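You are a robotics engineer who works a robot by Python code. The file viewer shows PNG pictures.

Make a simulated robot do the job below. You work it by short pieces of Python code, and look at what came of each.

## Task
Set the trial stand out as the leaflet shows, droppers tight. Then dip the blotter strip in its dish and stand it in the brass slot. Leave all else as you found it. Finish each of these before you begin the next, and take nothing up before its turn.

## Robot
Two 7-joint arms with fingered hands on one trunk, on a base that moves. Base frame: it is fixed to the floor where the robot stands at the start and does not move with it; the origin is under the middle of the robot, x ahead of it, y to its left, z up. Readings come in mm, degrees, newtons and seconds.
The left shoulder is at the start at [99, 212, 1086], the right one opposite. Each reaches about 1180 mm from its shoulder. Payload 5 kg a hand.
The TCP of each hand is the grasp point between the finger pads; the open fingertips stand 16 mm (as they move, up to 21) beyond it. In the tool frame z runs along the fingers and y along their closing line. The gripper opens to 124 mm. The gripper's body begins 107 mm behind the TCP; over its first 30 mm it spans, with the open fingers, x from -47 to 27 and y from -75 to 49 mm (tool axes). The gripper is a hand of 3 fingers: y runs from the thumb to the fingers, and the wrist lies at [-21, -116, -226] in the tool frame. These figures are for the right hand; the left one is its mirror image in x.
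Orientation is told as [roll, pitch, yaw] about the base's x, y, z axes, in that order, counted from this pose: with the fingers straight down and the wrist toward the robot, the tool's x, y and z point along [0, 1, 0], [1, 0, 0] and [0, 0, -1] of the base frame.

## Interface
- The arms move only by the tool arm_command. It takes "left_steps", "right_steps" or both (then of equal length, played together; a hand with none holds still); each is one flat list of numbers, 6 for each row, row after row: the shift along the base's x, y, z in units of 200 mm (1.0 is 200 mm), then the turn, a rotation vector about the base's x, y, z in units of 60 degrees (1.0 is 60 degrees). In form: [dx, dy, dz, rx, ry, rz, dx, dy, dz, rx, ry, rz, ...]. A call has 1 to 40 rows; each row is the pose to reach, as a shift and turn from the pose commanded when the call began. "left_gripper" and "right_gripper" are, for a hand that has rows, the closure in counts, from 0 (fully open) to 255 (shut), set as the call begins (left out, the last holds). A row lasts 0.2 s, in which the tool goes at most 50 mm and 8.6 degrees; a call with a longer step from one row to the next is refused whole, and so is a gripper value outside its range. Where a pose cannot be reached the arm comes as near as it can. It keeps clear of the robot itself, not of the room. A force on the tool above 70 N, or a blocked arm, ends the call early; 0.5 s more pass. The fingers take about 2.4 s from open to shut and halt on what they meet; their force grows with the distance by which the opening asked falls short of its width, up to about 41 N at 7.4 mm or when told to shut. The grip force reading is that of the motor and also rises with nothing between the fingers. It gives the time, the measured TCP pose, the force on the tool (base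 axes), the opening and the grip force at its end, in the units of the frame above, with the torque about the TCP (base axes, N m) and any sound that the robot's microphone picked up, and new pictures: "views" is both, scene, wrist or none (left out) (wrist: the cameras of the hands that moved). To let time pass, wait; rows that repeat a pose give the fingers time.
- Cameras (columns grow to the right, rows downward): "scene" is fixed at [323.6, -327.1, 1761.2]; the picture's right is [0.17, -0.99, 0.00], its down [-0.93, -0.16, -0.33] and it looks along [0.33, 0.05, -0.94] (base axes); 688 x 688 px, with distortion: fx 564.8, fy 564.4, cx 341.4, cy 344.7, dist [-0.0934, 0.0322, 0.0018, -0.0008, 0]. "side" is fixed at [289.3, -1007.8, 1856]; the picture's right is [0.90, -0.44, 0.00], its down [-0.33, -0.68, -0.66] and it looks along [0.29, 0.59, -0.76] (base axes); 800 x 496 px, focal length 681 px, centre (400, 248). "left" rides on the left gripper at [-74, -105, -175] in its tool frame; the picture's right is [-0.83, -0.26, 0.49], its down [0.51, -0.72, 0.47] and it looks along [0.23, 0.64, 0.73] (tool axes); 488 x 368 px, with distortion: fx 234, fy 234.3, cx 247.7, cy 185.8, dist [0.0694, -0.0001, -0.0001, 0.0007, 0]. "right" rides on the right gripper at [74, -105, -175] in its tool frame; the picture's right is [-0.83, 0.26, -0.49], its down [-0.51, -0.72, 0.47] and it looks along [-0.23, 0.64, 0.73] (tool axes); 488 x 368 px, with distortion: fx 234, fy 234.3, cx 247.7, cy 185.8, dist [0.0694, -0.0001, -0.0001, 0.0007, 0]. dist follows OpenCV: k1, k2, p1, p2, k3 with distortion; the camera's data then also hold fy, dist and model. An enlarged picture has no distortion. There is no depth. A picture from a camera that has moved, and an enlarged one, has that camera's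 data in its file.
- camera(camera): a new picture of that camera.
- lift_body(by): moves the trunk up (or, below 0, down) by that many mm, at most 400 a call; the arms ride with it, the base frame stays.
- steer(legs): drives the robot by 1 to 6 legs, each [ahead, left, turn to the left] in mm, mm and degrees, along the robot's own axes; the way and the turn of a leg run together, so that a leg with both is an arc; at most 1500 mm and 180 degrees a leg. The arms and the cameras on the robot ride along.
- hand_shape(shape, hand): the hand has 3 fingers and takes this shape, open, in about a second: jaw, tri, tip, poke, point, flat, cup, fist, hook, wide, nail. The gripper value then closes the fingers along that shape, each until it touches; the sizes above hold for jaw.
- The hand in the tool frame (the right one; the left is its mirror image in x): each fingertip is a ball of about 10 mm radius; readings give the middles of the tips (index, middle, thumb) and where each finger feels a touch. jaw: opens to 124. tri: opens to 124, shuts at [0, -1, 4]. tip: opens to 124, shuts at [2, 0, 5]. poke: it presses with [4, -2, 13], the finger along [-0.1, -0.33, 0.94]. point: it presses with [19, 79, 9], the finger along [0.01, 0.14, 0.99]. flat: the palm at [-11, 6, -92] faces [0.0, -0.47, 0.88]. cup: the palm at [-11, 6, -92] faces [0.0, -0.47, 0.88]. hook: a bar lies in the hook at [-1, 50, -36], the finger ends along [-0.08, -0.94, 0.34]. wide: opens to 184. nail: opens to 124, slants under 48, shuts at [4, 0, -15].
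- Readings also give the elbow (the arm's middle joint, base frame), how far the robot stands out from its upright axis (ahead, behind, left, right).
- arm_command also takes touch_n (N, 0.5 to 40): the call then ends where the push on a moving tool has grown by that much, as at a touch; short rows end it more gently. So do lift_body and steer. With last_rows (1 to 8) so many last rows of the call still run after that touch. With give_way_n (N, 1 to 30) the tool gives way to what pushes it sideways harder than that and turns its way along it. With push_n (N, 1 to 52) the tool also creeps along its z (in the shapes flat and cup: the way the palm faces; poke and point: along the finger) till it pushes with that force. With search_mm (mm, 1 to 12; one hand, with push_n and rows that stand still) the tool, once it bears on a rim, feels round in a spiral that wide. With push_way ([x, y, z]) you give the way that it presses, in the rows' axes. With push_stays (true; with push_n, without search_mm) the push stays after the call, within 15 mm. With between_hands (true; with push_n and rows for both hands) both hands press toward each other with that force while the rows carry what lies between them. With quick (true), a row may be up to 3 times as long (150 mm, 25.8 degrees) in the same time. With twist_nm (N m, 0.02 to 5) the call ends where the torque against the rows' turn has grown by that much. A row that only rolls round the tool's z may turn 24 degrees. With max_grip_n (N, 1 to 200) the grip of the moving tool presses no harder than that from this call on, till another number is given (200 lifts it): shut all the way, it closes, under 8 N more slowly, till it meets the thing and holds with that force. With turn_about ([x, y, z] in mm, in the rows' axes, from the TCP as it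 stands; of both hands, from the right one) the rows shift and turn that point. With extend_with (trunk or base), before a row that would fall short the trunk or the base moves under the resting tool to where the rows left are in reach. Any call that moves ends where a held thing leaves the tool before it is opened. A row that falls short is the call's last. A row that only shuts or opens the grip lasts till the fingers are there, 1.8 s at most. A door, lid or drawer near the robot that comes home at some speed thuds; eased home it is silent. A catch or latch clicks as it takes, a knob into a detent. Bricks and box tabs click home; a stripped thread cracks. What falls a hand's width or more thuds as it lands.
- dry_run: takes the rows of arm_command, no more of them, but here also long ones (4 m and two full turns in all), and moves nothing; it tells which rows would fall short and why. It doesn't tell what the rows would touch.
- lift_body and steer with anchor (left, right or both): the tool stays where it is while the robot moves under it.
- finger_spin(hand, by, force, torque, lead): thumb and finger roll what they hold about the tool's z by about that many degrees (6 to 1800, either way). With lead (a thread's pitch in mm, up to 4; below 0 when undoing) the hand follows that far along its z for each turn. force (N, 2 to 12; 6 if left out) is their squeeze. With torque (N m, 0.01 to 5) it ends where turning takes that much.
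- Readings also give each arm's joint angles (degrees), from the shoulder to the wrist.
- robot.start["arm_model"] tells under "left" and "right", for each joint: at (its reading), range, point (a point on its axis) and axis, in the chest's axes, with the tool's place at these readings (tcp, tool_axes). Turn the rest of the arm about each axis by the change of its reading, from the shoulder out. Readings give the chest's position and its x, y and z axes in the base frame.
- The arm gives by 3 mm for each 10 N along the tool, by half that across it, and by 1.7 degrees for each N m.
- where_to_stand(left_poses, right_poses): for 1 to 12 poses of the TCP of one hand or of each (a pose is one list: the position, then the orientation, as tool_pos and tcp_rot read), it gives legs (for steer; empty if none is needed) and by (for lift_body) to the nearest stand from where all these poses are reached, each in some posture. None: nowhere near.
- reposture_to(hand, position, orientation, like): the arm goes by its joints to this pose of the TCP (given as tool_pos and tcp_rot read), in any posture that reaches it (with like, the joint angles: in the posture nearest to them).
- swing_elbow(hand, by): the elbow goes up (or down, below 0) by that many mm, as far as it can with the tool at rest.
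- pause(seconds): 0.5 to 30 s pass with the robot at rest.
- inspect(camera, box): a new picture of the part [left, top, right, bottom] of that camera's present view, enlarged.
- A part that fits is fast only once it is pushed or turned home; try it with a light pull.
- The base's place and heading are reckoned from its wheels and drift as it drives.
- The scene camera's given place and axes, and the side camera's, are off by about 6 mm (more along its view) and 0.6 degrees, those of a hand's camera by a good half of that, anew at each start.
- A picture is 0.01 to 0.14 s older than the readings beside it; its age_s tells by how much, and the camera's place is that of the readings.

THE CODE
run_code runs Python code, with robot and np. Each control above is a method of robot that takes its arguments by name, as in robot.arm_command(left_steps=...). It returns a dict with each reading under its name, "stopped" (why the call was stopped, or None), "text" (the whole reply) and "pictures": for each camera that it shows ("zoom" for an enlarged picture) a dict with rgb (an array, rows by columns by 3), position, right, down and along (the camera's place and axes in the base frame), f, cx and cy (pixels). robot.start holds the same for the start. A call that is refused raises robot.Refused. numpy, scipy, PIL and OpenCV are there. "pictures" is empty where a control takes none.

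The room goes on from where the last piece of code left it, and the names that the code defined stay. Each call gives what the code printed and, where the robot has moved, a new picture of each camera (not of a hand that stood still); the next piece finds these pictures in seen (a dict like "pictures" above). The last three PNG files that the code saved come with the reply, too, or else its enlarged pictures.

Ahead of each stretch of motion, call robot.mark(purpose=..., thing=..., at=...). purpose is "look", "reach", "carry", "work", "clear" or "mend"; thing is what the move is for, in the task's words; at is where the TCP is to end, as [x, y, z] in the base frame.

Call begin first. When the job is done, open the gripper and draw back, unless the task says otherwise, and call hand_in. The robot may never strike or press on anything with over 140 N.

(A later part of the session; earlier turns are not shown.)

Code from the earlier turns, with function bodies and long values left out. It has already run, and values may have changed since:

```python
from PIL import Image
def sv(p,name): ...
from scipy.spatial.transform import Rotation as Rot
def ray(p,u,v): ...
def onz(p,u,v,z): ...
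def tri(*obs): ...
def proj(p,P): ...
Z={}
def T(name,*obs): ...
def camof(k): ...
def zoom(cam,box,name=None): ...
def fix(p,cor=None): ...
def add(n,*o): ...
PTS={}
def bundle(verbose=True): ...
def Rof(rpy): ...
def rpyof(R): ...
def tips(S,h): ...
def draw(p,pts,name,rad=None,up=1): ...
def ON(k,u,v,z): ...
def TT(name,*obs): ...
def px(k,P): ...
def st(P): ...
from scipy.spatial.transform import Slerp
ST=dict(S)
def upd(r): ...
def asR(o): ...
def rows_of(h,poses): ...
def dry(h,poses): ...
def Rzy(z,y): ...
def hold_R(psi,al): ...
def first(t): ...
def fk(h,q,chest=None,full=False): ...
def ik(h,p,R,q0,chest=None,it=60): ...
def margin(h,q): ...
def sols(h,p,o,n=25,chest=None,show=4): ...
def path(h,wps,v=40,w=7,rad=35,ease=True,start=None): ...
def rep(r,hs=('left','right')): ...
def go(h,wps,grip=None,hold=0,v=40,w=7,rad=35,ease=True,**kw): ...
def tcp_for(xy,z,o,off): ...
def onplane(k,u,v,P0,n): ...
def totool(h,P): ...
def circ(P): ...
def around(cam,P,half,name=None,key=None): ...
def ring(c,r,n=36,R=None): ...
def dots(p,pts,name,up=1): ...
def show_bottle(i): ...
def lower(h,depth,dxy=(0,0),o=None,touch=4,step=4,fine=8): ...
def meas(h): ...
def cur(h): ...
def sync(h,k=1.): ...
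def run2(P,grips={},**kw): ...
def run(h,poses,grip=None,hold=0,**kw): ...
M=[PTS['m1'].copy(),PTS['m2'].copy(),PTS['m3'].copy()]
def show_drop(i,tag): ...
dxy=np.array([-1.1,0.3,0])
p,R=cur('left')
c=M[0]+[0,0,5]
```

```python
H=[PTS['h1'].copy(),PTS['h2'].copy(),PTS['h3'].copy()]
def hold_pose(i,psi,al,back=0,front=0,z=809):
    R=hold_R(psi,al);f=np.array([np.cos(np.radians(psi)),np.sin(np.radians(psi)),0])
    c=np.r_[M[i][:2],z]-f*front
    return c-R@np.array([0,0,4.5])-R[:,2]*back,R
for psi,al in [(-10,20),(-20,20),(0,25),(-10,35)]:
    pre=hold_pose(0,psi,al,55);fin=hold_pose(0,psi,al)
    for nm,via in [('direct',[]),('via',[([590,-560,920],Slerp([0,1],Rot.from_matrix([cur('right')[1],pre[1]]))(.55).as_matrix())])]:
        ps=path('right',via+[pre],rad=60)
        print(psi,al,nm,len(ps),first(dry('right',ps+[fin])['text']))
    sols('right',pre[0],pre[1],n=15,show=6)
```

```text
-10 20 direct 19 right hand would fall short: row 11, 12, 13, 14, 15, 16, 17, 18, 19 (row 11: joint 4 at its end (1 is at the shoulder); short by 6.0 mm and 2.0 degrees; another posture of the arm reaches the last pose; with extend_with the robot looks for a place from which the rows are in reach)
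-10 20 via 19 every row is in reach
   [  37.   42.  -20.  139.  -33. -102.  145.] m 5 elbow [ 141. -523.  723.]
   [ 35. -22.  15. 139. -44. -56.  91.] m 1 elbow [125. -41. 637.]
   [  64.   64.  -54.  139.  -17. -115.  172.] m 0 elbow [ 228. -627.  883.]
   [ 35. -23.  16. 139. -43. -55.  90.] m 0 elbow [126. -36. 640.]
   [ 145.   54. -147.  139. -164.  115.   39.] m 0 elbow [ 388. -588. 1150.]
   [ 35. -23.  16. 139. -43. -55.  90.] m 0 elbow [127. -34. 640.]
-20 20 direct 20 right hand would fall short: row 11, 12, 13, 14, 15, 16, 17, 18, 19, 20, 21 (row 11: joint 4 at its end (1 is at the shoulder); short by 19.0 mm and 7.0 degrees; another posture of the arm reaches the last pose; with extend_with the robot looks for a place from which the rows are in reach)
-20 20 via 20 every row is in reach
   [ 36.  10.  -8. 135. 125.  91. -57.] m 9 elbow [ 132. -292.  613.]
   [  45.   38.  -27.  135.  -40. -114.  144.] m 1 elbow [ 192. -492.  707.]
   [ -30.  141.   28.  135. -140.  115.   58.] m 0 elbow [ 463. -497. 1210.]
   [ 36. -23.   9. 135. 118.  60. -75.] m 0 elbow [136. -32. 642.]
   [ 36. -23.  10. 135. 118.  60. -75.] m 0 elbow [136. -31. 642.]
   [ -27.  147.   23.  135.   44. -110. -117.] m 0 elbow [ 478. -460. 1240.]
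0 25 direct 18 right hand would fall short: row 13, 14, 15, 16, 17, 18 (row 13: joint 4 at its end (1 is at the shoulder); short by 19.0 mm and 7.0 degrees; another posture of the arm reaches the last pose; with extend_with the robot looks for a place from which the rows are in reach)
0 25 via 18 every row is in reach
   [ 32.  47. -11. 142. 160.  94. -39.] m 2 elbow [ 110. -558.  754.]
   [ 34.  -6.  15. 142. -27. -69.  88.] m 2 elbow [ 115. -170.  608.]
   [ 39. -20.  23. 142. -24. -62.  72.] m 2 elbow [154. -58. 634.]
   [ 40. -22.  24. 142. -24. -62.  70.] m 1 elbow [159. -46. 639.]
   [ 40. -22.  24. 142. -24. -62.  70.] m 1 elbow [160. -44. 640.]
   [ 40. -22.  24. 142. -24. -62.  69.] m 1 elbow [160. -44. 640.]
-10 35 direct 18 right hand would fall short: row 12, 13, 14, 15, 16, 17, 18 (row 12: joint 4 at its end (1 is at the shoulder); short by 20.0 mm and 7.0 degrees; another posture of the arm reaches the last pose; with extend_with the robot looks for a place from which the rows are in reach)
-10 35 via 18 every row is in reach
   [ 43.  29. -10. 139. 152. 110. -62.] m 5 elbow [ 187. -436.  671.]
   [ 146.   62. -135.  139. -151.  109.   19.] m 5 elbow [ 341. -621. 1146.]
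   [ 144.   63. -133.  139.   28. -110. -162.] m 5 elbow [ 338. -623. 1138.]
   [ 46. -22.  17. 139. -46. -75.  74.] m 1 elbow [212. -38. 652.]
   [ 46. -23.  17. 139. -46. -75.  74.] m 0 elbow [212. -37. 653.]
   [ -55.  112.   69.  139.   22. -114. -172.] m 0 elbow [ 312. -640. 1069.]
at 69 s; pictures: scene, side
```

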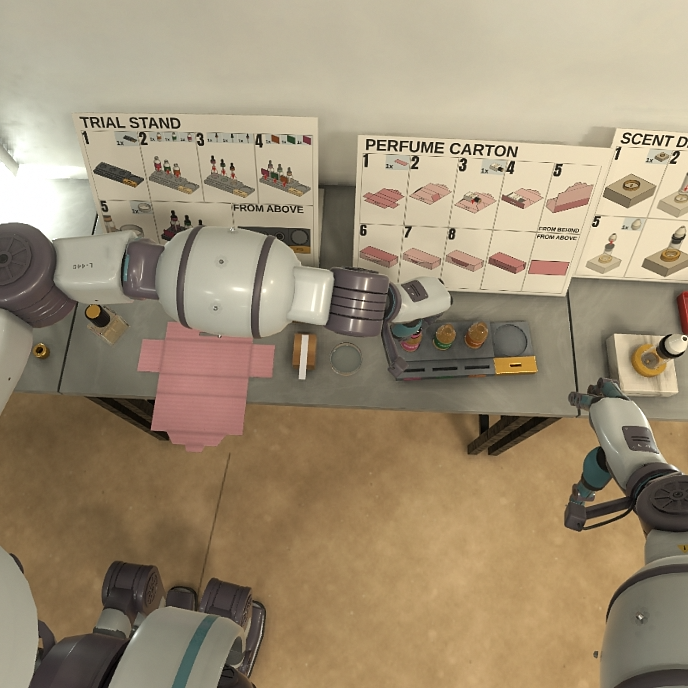

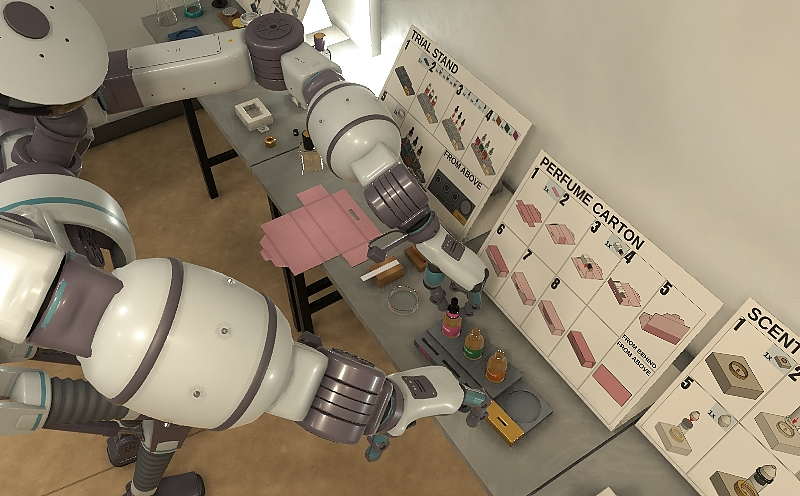

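```python
def spheres(h,p,R,gap=50):
    s=1 if h=='right' else -1;g=gap/2+9;out=[]
    def cap(a,b,r0,r1,n=5):
        for t in np.linspace(0,1,n):
            q=np.array(a)*(1-t)+np.array(b)*t;q=q*[s,1,1];out.append(np.r_[p+R@q,r0*(1-t)+r1*t])
    cap([74,-105,-175],[74,-105,-175],23,23,1);cap([74,-105,-175],[10,-80,-175],10,12)
    cap([-5,30,-92],[-8,-60,-160],28,38);cap([-12,-80,-180],[-21,-116,-226],48,58,3)
    cap([0,g,4],[0,g+11,-11],9.5,11,3);cap([0,g+11,-11],[3,g*.45+35,-40],11,12,4);cap([3,g*.45+35,-40],[8,39,-90],12,12,4)
    cap([0,-g,4],[0,-g-13,-21],10,13,3);cap([0,-g-13,-21],[0,-g*.5-33,-60],13,16,4);cap([0,-g*.5-33,-60],[0,-33,-110],16,20,3)
    cap([-14,10,-38],[-15,40,-48],11,12,3)
    return np.array(out)
def clear(A,B):
    d=np.linalg.norm(A[:,None,:3]-B[None,:,:3],axis=2)-A[:,None,3]-B[None,:,3];return d.min()
def env_clear(A,skip=None):
    out=[]
    for i in range(3):
        if i==skip: continue
        rad=np.where(A[:,2]<828,16.7,np.where(A[:,2]<856,13,6));dz=np.maximum(0,A[:,2]-884)
        out.append((np.hypot(np.maximum(0,np.linalg.norm(A[:,:2]-M[i][:2],axis=1)-rad),dz)-A[:,3]).min())
    return min(out),(A[:,2]-A[:,3]).min()
Lsp=spheres('left',*cur('left'),25)
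psi,al=-10,20
pre=hold_pose(0,psi,al,50);fin=hold_pose(0,psi,al)
for v,f in [([590,-560,920],.55),([595,-570,875],.65),([600,-560,860],.75)]:
    via=[(v,Slerp([0,1],Rot.from_matrix([cur('right')[1],pre[1]]))(f).as_matrix())]
    ps=path('right',via+[pre],rad=60)
    print(v,len(ps),first(dry('right',ps+[fin])['text']))
    print(np.array([clear(Lsp,spheres('right',p,R)) for p,R in ps+[fin]]))
    print(np.array([env_clear(spheres('right',p,R),0) for p,R in ps+[fin]]).T)
```

```text
[590, -560, 920] 19 every row is in reach
[226.7 224.6 211.6 196.7 181.3 165.5 149.  131.4 112.9  93.5  73.5  54.1  38.7  32.4  37.4  27.6  19.   20.9  24.   24.4]
[[220.3 211.8 200.  188.  176.1 164.5 152.7 140.5 127.9 114.7 101.4  88.6  78.8  74.3  63.6  48.5  46.7  48.9  47.4   6. ]
 [970.6 963.2 954.2 945.4 936.9 928.6 920.6 912.4 904.1 895.5 886.4 876.7 866.  855.4 845.  834.8 825.5 819.3 816.3 799.2]]
[595, -570, 875] 19 every row is in reach
[227.4 226.8 213.7 200.  186.1 171.9 157.7 143.3 128.5 112.8  96.2  78.5  60.4  44.1  39.1  38.   21.7  20.9  24.   24.4]
[[220.4 212.5 201.7 190.6 179.9 169.5 159.5 149.8 140.  129.8 118.9 107.1  94.1  70.9  60.4  53.2  46.4  48.3  47.4   6. ]
 [969.4 959.7 947.7 936.  924.6 913.4 902.5 891.9 881.7 872.  862.8 854.2 846.3 839.5 833.2 827.1 821.6 818.  816.3 799.2]]
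[600, -560, 860] 19 right hand would fall short: row 16, 17, 18, 19, 20 (row 16: joint 7 at its end (1 is at the shoulder); short by 35.0 mm and 6.0 degrees; another posture of the arm reaches the last pose; with extend_with the robot looks for a place from which the rows are in reach)
[227.5 226.9 214.6 201.4 187.9 174.2 160.3 146.5 132.8 119.  104.5  89.3  73.3  56.7  42.7  45.4  24.1  20.5  24.   24.4]
[[220.7 213.1 202.9 192.4 182.3 172.4 163.  153.9 145.3 136.9 128.  118.4  99.1  81.2  62.1  56.9  47.4  47.8  47.4   6. ]
 [969.4 959.7 947.8 936.2 924.8 913.7 902.9 892.4 882.2 872.3 862.9 854.  845.6 837.8 831.3 825.9 821.  817.8 816.3 799.2]]
at 69 s; pictures: scene, side
```

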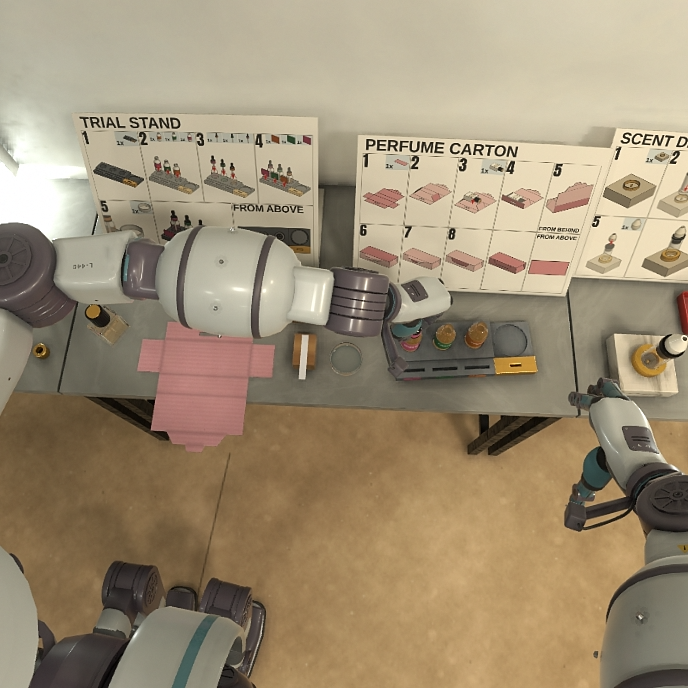

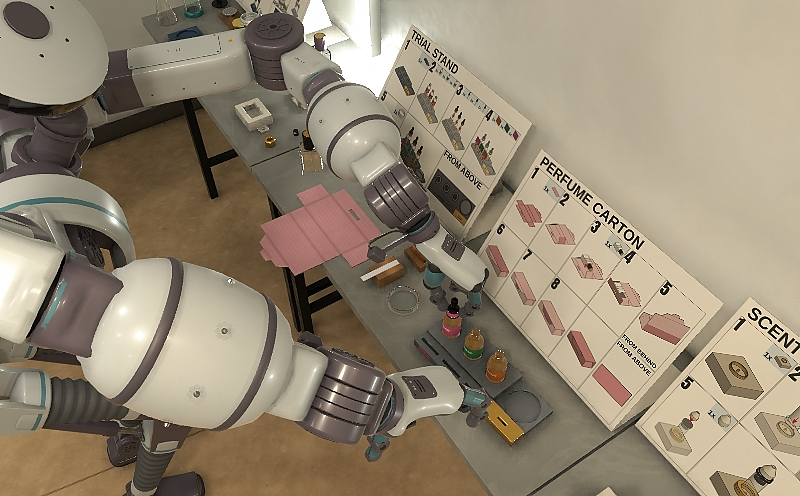

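```python
via=[([595,-570,875],Slerp([0,1],Rot.from_matrix([cur('right')[1],pre[1]]))(.65).as_matrix())]
psR=path('right',via+[pre],rad=60)
seq=[fin,pre,hold_pose(1,10,20,45,8),hold_pose(1,10,20,0,8),hold_pose(1,10,20,45,8),hold_pose(2,30,20,50),hold_pose(2,30,20,0),hold_pose(2,30,20,50)]
print(dry('right',psR+seq)['text'])
for psi in (5,10,15,20):
  for front in (5,8,11):
    print(psi,front,[round(env_clear(spheres('right',*hold_pose(1,psi,20,0,front),gap=g),1)[0],1) for g in (29,36,42)])
print([round(env_clear(spheres('right',*hold_pose(2,psi,20,0,0),gap=46),2)[0],1) for psi in (25,30,35,45)])
print([round(env_clear(spheres('right',*hold_pose(0,psi,20,0,2),gap=46),0)[0],1) for psi in (0,-10,-20)])
```

```text
every row is in reach
right fingertips at the last pose, as now bent (base frame): [[709.0, -598.0, 834.0], [703.0, -602.0, 810.0], [634.0, -476.0, 826.0]]
5 5 [np.float64(2.6), np.float64(0.1), np.float64(-2.3)]
5 8 [np.float64(4.7), np.float64(1.6), np.float64(-1.0)]
5 11 [np.float64(6.1), np.float64(3.1), np.float64(0.5)]
10 5 [np.float64(6.2), np.float64(3.1), np.float64(0.5)]
10 8 [np.float64(7.6), np.float64(4.6), np.float64(2.2)]
10 11 [np.float64(9.2), np.float64(6.4), np.float64(4.1)]
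15 5 [np.float64(2.9), np.float64(0.2), np.float64(-2.1)]
15 8 [np.float64(4.8), np.float64(2.2), np.float64(0.1)]
15 11 [np.float64(6.8), np.float64(4.4), np.float64(2.3)]
20 5 [np.float64(-0.1), np.float64(-3.2), np.float64(-5.7)]
20 8 [np.float64(1.4), np.float64(-1.5), np.float64(-3.8)]
20 11 [np.float64(3.1), np.float64(0.4), np.float64(-1.7)]
[np.float64(2.2), np.float64(3.7), np.float64(5.5), np.float64(9.9)]
[np.float64(4.2), np.float64(8.8), np.float64(13.5)]
at 69 s; pictures: scene, side
```

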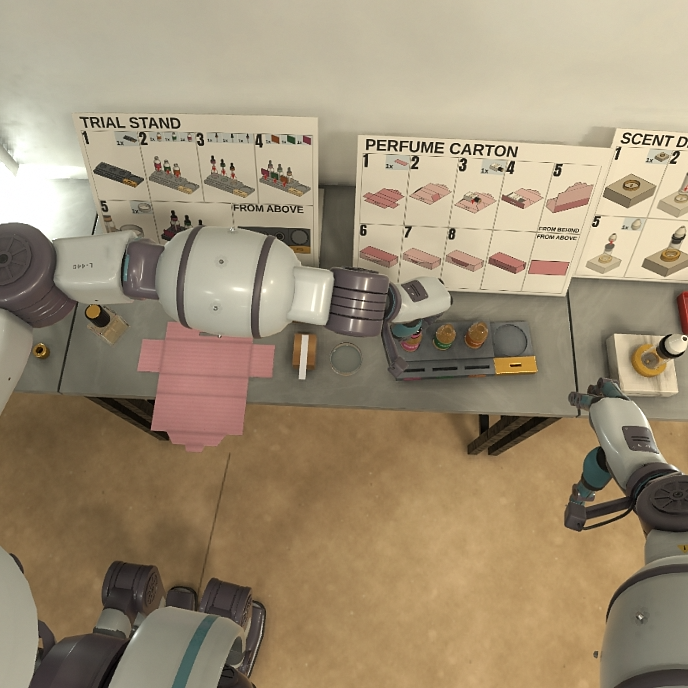

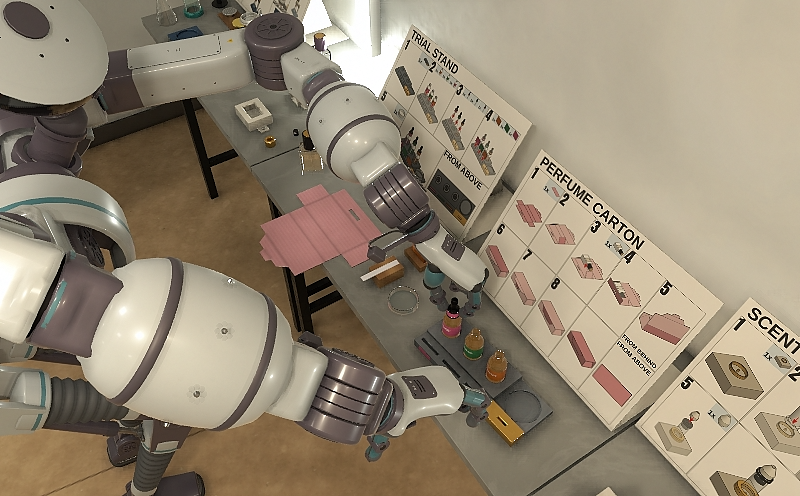

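```python
robot.mark(purpose='reach',thing='rose bottle (to hold it still)',at=fin[0].tolist())
r=upd(robot.hand_shape(shape='tip',hand='right'));rep(r,('right',))
r=run('right',psR,grip=160)
print(ST['right_elbow'],'left',meas('left')[0],ST['left_wrist_force'])
tr=tips(ST,'right');c=M[0]+[-25,0,-35]
draw(around('side',c,80,None,'sd_h1'),tr,'a.png',9);draw(around('right',c,60,None,'r_h1'),list(tr),'b.png',9,up=2);draw(around('left',c,70,None,'l_h1'),tr,'c.png',9,up=2)
```

```text
t 70.3 stopped: None
right [495.9, -637.7, 988.4] [0.1, 0.0, 0.1] F [-0.1, 0.2, -0.3] T [0.0, 0.01, 0.03] gap 116.3 gf 0.1 
   tips [[0.3, 71.0, 3.0], [-13.0, -2.5, -50.9], [0.7, -72.6, 1.9]] q [45.9, 146.7, -48.0, 117.0, 2.1, 21.0, 122.0]
  > left_touch: [[-2.4, 11.2, 5.0], -, [-0.8, -12.0, 3.3]]
t 75.5 stopped: None
right [634.1, -388.3, 828.0] [69.9, 0.3, -99.8] F [0.4, -1.4, 0.2] T [0.0, 0.02, -0.02] gap 46.6 gf 0.0 
   tips [[-0.3, 33.5, 5.6], [-13.2, -4.3, -57.5], [0.2, -34.8, 3.0]] q [61.3, 62.7, -51.3, 138.6, -17.5, -113.5, 170.4]
  > left_touch: [[-2.2, 10.7, 5.7], -, [-1.2, -11.5, 3.7]]
  > right joints allow a turn about the tool's z of: [50.0, -180.0]
   est right [ 635.4 -388.1  827.7]
[223.0, -620.3, 872.6] left [ 686.8 -394.   856.9] [0.2, 0.4, 0.4]
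at 75 s; pictures: scene, right, side, a.png, b.png, c.png
```

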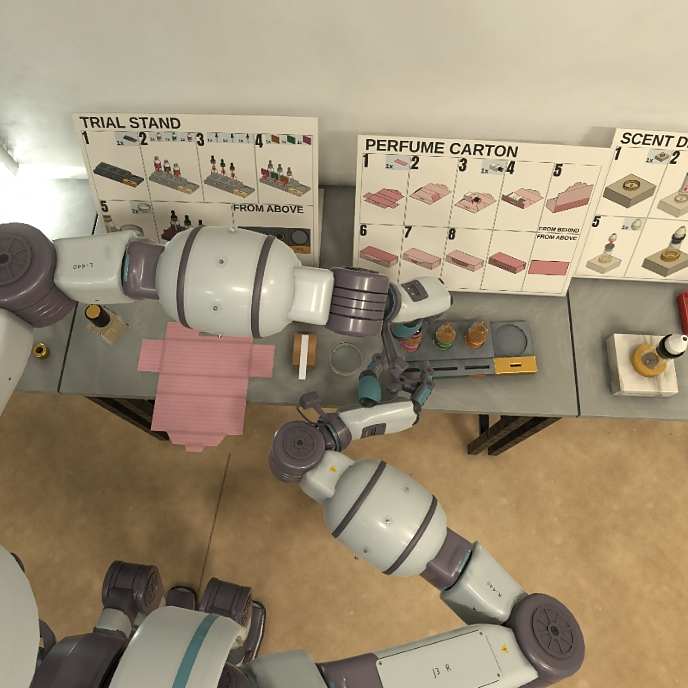

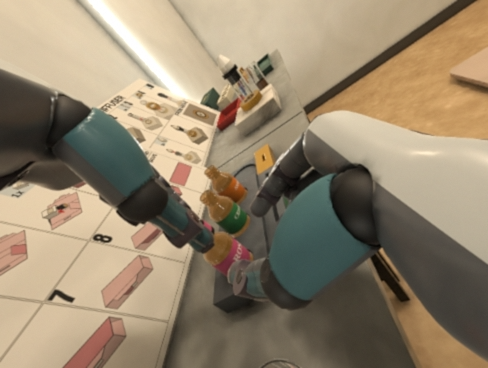

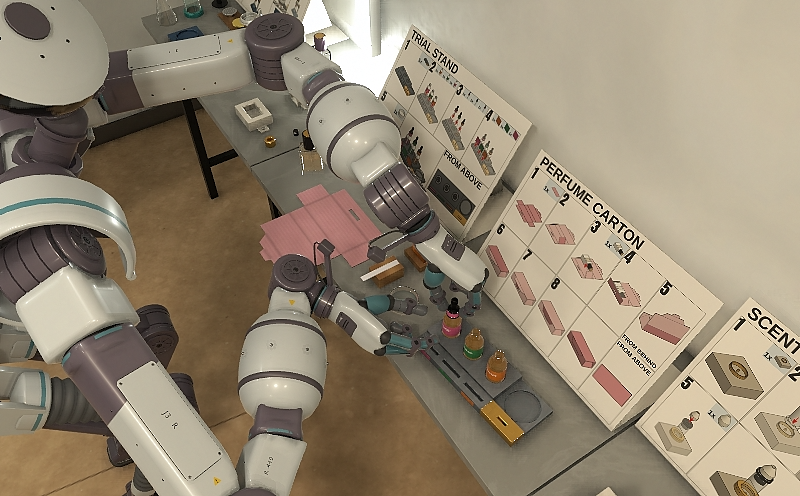

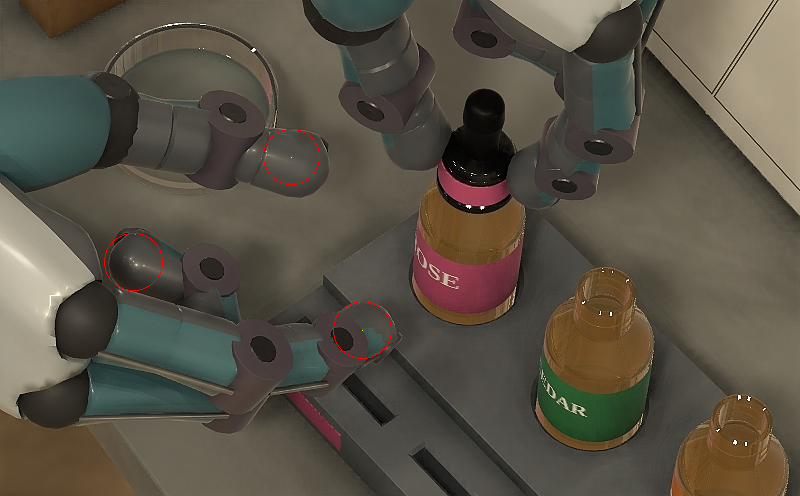

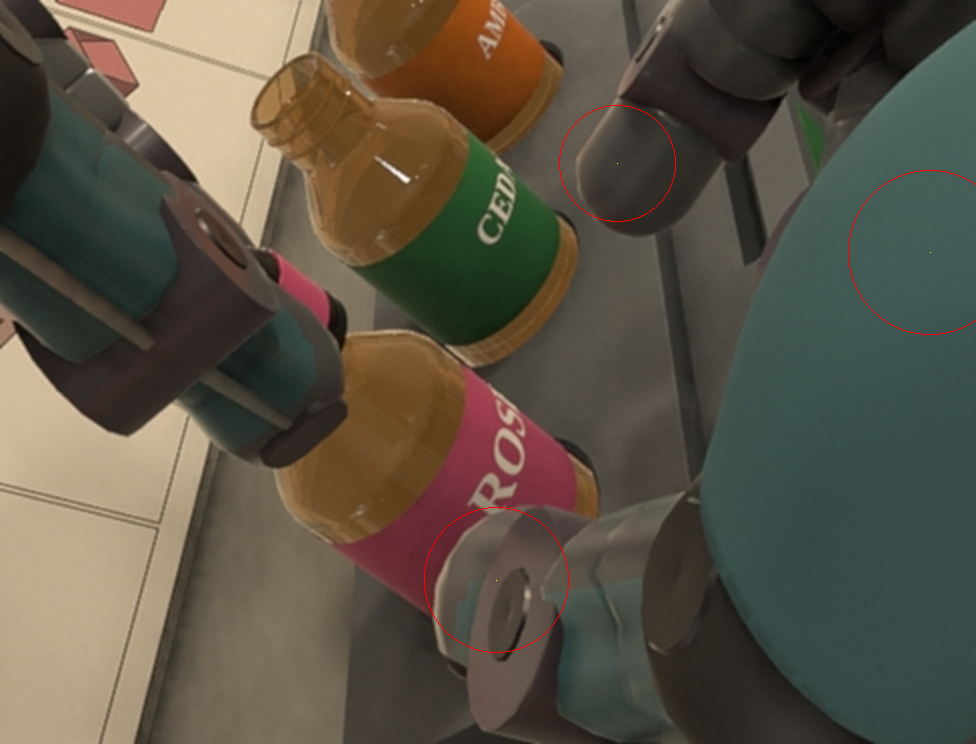

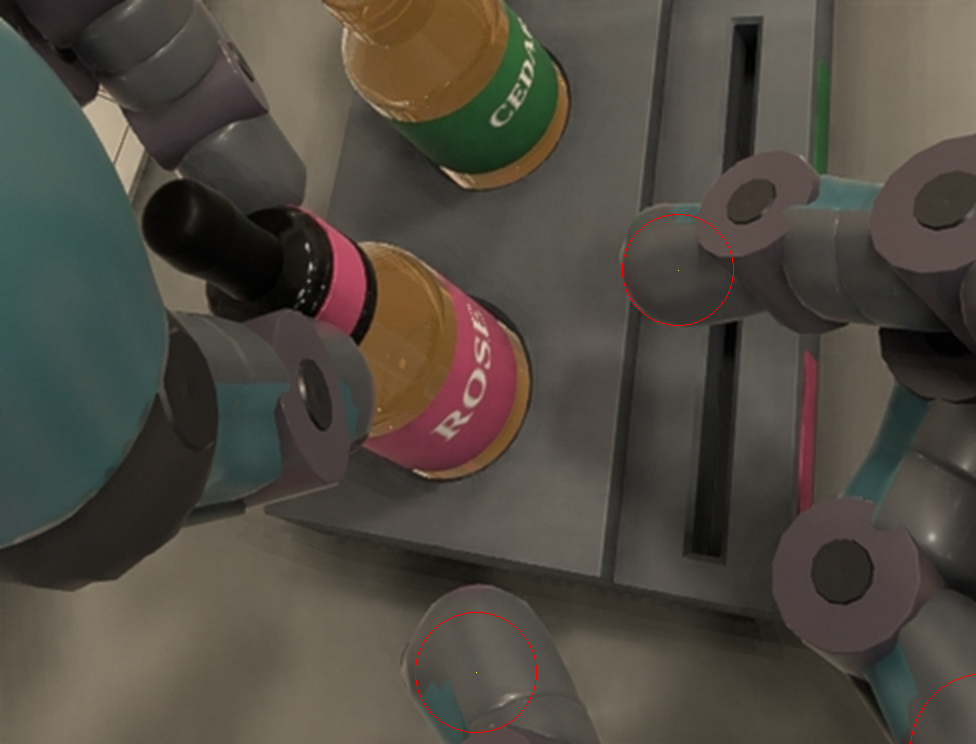

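```python
fin=hold_pose(0,-10,20,0,0.5);fin=(fin[0]+[0,-.8,0],fin[1])
r=go('right',[fin],v=16)
r=run('right',[cur('right')],grip=255,max_grip_n=16,hold=1)
print('left',meas('left')[0],ST['left_wrist_force'],ST.get('left_touch'))
c=M[0]+[0,0,-20]
around('side',c,60,'a.png','sd_h1');dots(around('right',c,50,None,'r_h1'),[],'b.png',2);dots(around('left',c,55,None,'l_h1'),[],'c.png',2)
```

```text
t 77.0 stopped: None
right [682.4, -396.5, 809.5] [69.9, 0.1, -100.2] F [0.4, -0.1, -0.3] T [-0.03, -0.01, 0.0] gap 46.6 gf 0.2 
   tips [[-0.3, 33.5, 5.6], [-13.2, -4.3, -57.5], [0.2, -34.8, 3.0]] q [54.8, 55.4, -40.7, 131.1, -21.7, -106.8, 163.1]
  > left_touch: [[-2.0, 10.8, 4.8], -, [0.0, -11.9, 4.6]]
  > right joints allow a turn about the tool's z of: [90.0, -180.0]
   est right [ 681.9 -396.8  810.2]
t 79.2 stopped: None
right [682.4, -396.5, 809.5] [69.9, 0.2, -100.2] F [0.2, -0.9, 0.1] T [0.04, -0.03, 0.03] gap 27.5 gf 15.9 
   tips [[1.8, 20.2, 4.3], [-13.0, -3.6, -67.6], [-0.5, -25.9, 3.1]] q [54.8, 55.4, -40.7, 131.1, -21.7, -106.8, 163.2]
  > left_mean force: [0.09, 0.38, 0.94]
  > left_touch: [[-2.4, 11.6, 4.3], -, [-0.7, -11.4, 3.5]]
  > right_mean force: [-0.2, -0.34, 0.0]
  > right_touch: [[2.1, 14.2, 5.5], -, [-0.8, -18.3, 2.4]]
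  > right joints allow a turn about the tool's z of: [90.0, -180.0]
   est right [ 682.  -396.7  810. ]
left [ 686.9 -393.9  856.8] [0.7, 0.4, -0.1] [[-2.4, 11.6, 4.3], None, [-0.7, -11.4, 3.5]]
at 79 s; pictures: scene, right, side, a.png, b.png, c.png
```

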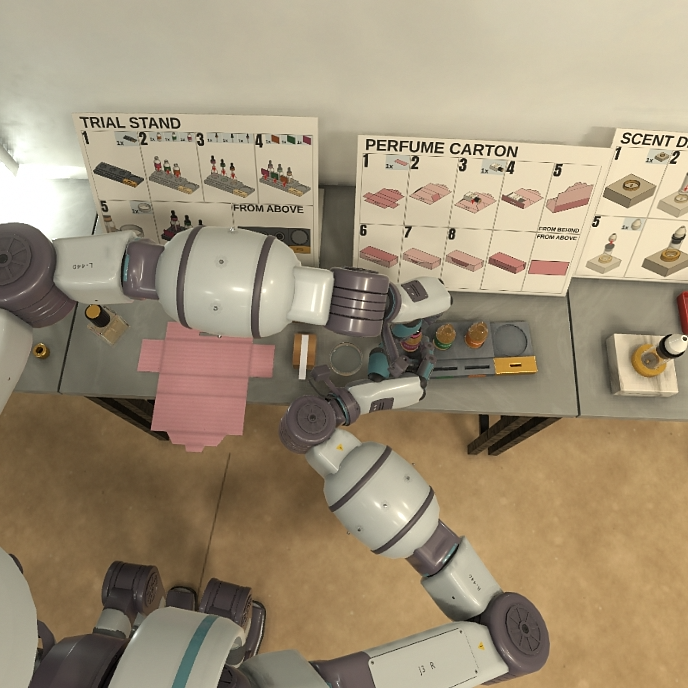

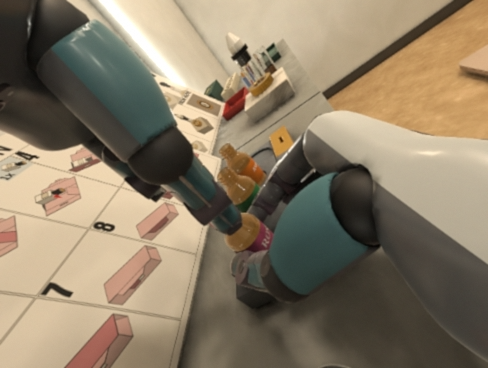

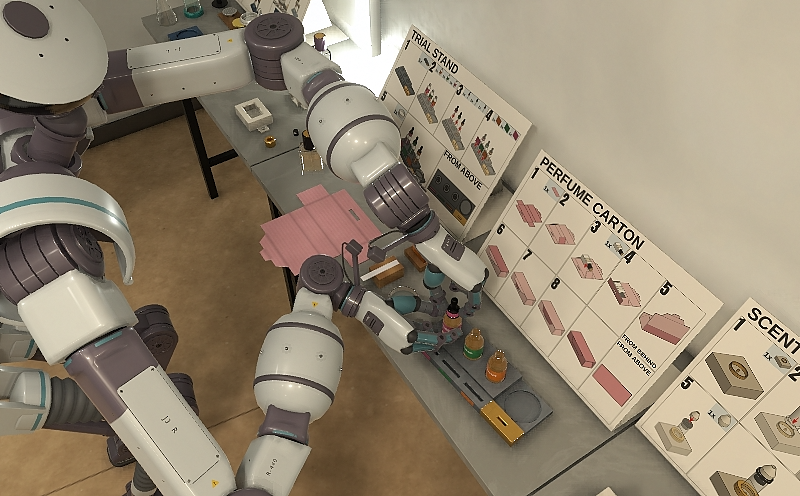

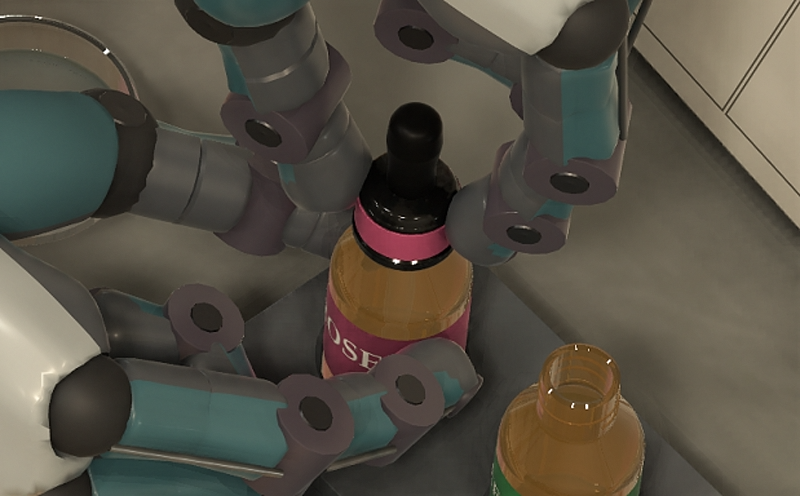

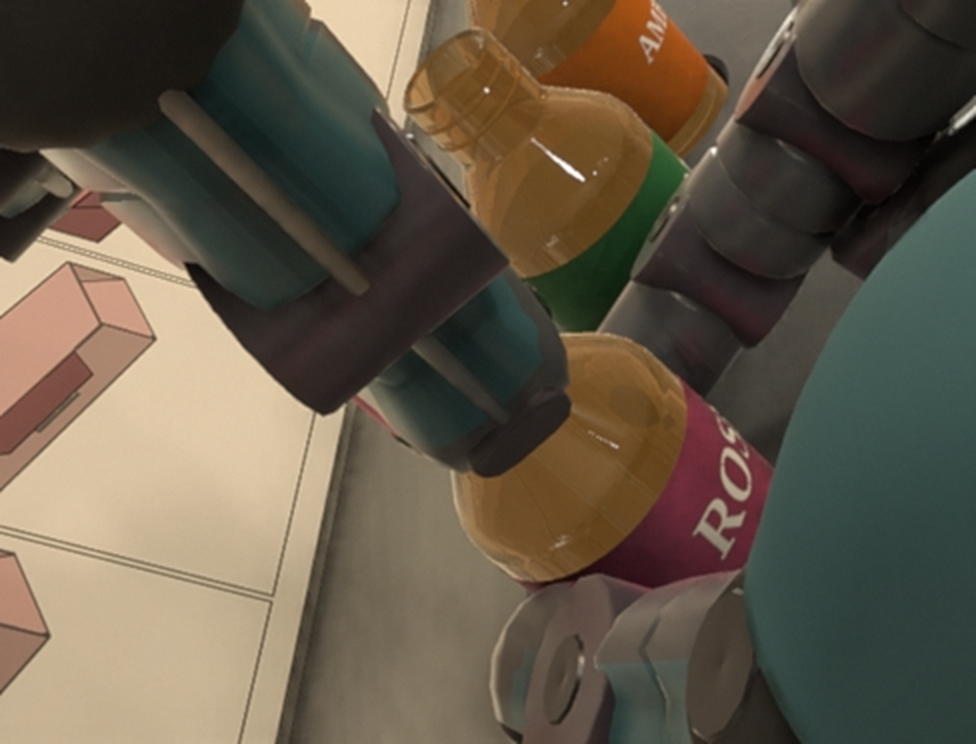

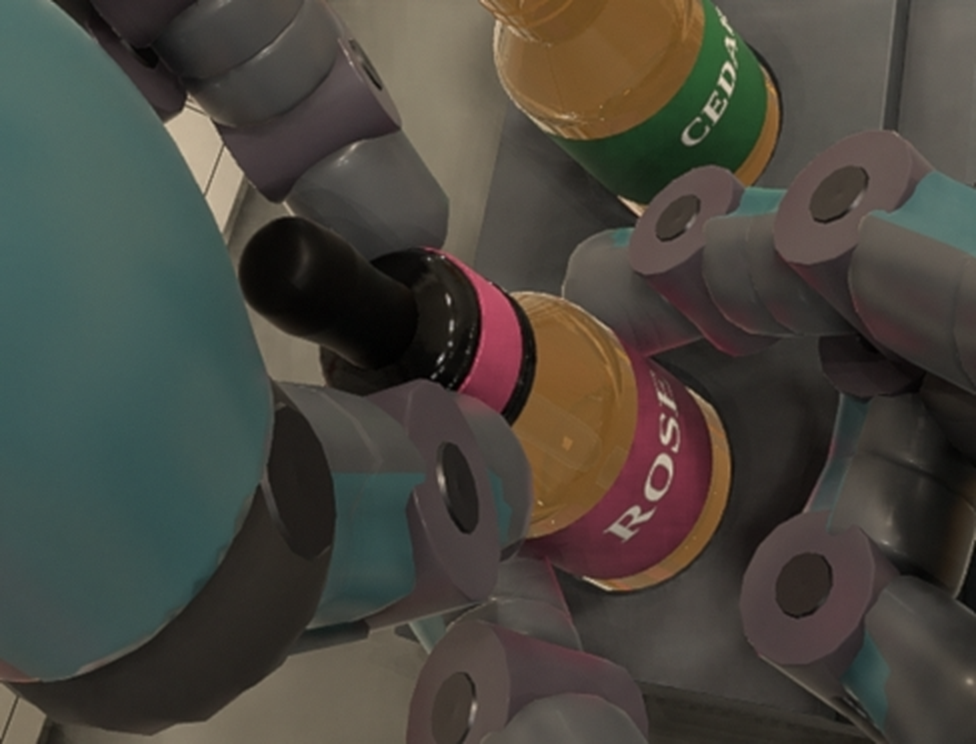

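```python
robot.mark(purpose='work',thing='pink dropper',at=(meas('left')[0]-[0,0,4]).tolist())
r=upd(robot.finger_spin(hand='left',by=900,force=8,torque=0.12,lead=3));rep(r);sync('left',1)
c=M[0]+[0,0,-20]
around('side',c,60,'a.png');dots(around('right',c,50),[],'b.png',2);dots(around('left',c,55),[],'c.png',2)
```

```text
t 124.9 stopped: None
left [687.2, -395.2, 849.6] [0.2, -0.3, -45.4] F [0.2, 0.0, 0.3] T [0.02, -0.02, 0.0] gap 28.5 gf 0.0 
   tips [[-2.7, 23.8, 5.0], [12.7, -2.9, -62.2], [0.3, -25.6, 4.1]] q [127.8, -4.0, -93.4, 84.7, 63.4, -61.0, 51.5]
right [682.4, -396.4, 809.9] [70.0, 0.1, -100.3] F [-0.2, 0.4, 1.6] T [0.05, -0.02, -0.02] gap 26.1 gf 16.5 
   tips [[1.8, 20.2, 4.3], [-12.8, -3.2, -70.8], [1.9, -25.8, 3.4]] q [54.8, 55.4, -40.7, 131.1, -21.7, -106.8, 163.2]
  > right_touch: [[1.5, 14.0, 5.8], -, [1.5, -18.4, 2.6]]
  > fingers rolled: 899.0
  > strokes: 23
at 125 s; pictures: scene, left, side, a.png, b.png, c.png
```

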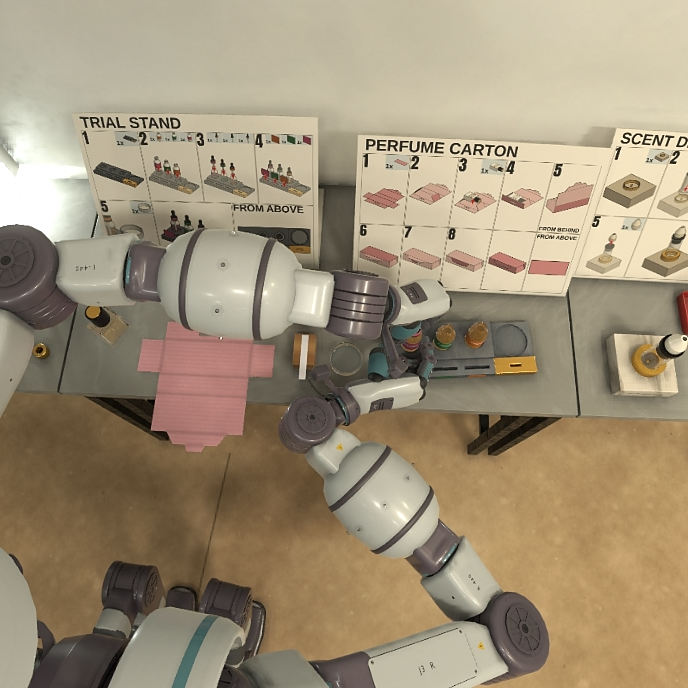

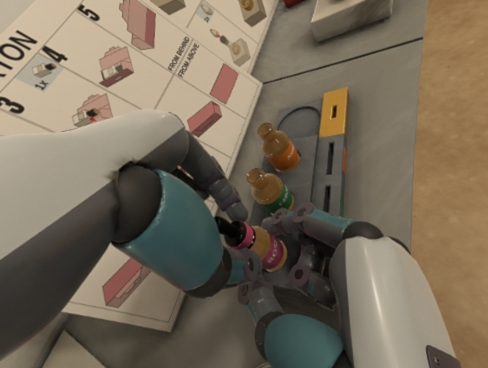

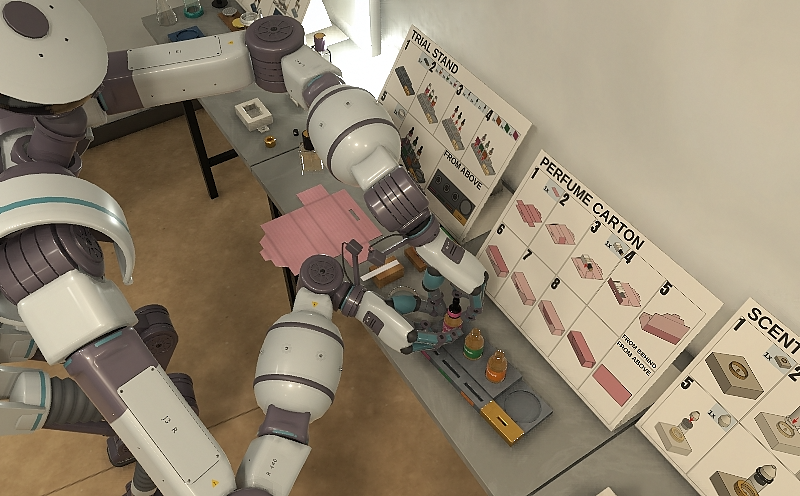

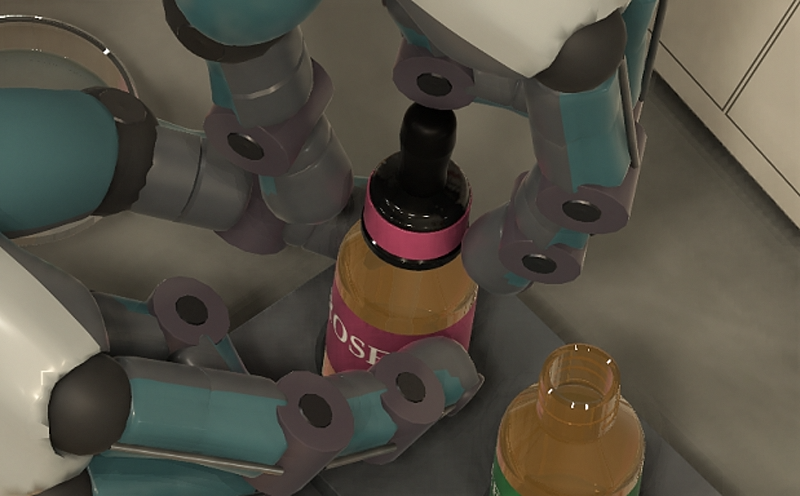

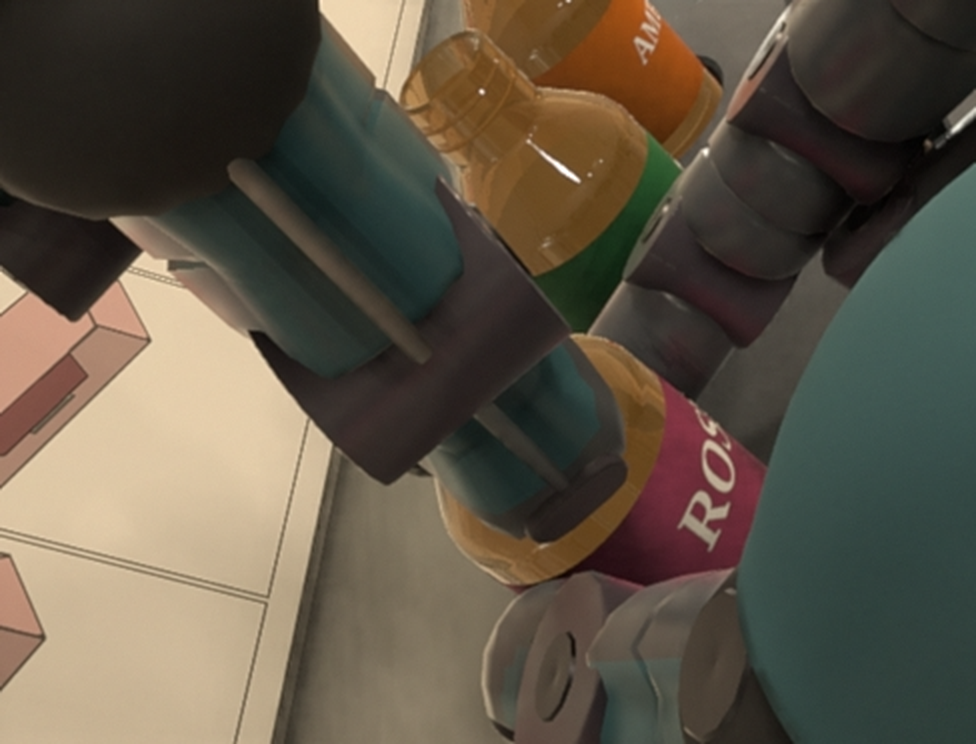

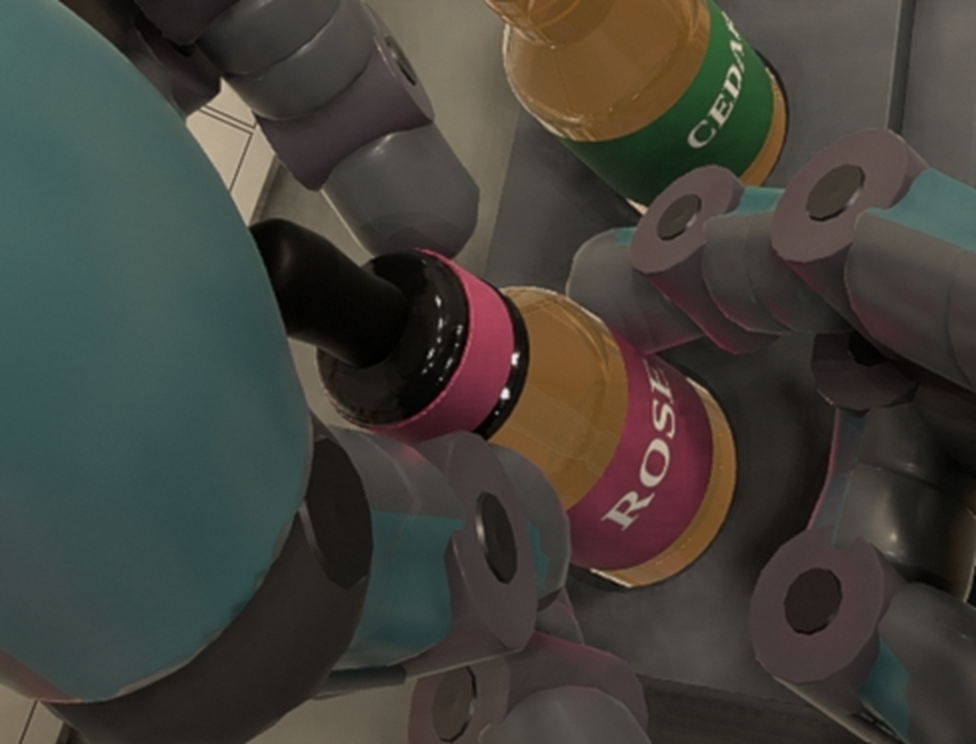

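```python
around('side',c,60,None,'sd_h1b');around('left',c,55,None,'l_h1b')
def crop(k,P,half,size=480):
    p=Z[k];q=fix(p);u,v=proj(q,P);r=half*q['f']/np.linalg.norm(np.array(P)-q['position'])
    return Image.fromarray(p['rgb']).transform((size,size),Image.EXTENT,(u-r,v-r,u+r,v+r),Image.BICUBIC)
def montage(ims,name,cols=2):
    w,h=ims[0].size;rows=(len(ims)+cols-1)//cols;im=Image.new('RGB',(w*cols,h*rows))
    for i,a in enumerate(ims): im.paste(a,((i%cols)*w,(i//cols)*h))
    im.save(name)
P=M[0]+[0,0,-8]
montage([crop('sd_h1',P,36),crop('sd_h1b',P,36),crop('l_h1',P,36),crop('l_h1b',P,36)],'a.png')
Z['sd_neck']=around('side',M[1]+[0,0,-10],25,'b.png');dots(around('right',M[1]+[0,0,-10],22,None,'r_neck'),[],'c.png',2)
```

```text
at 125 s; pictures: a.png, b.png, c.png
```

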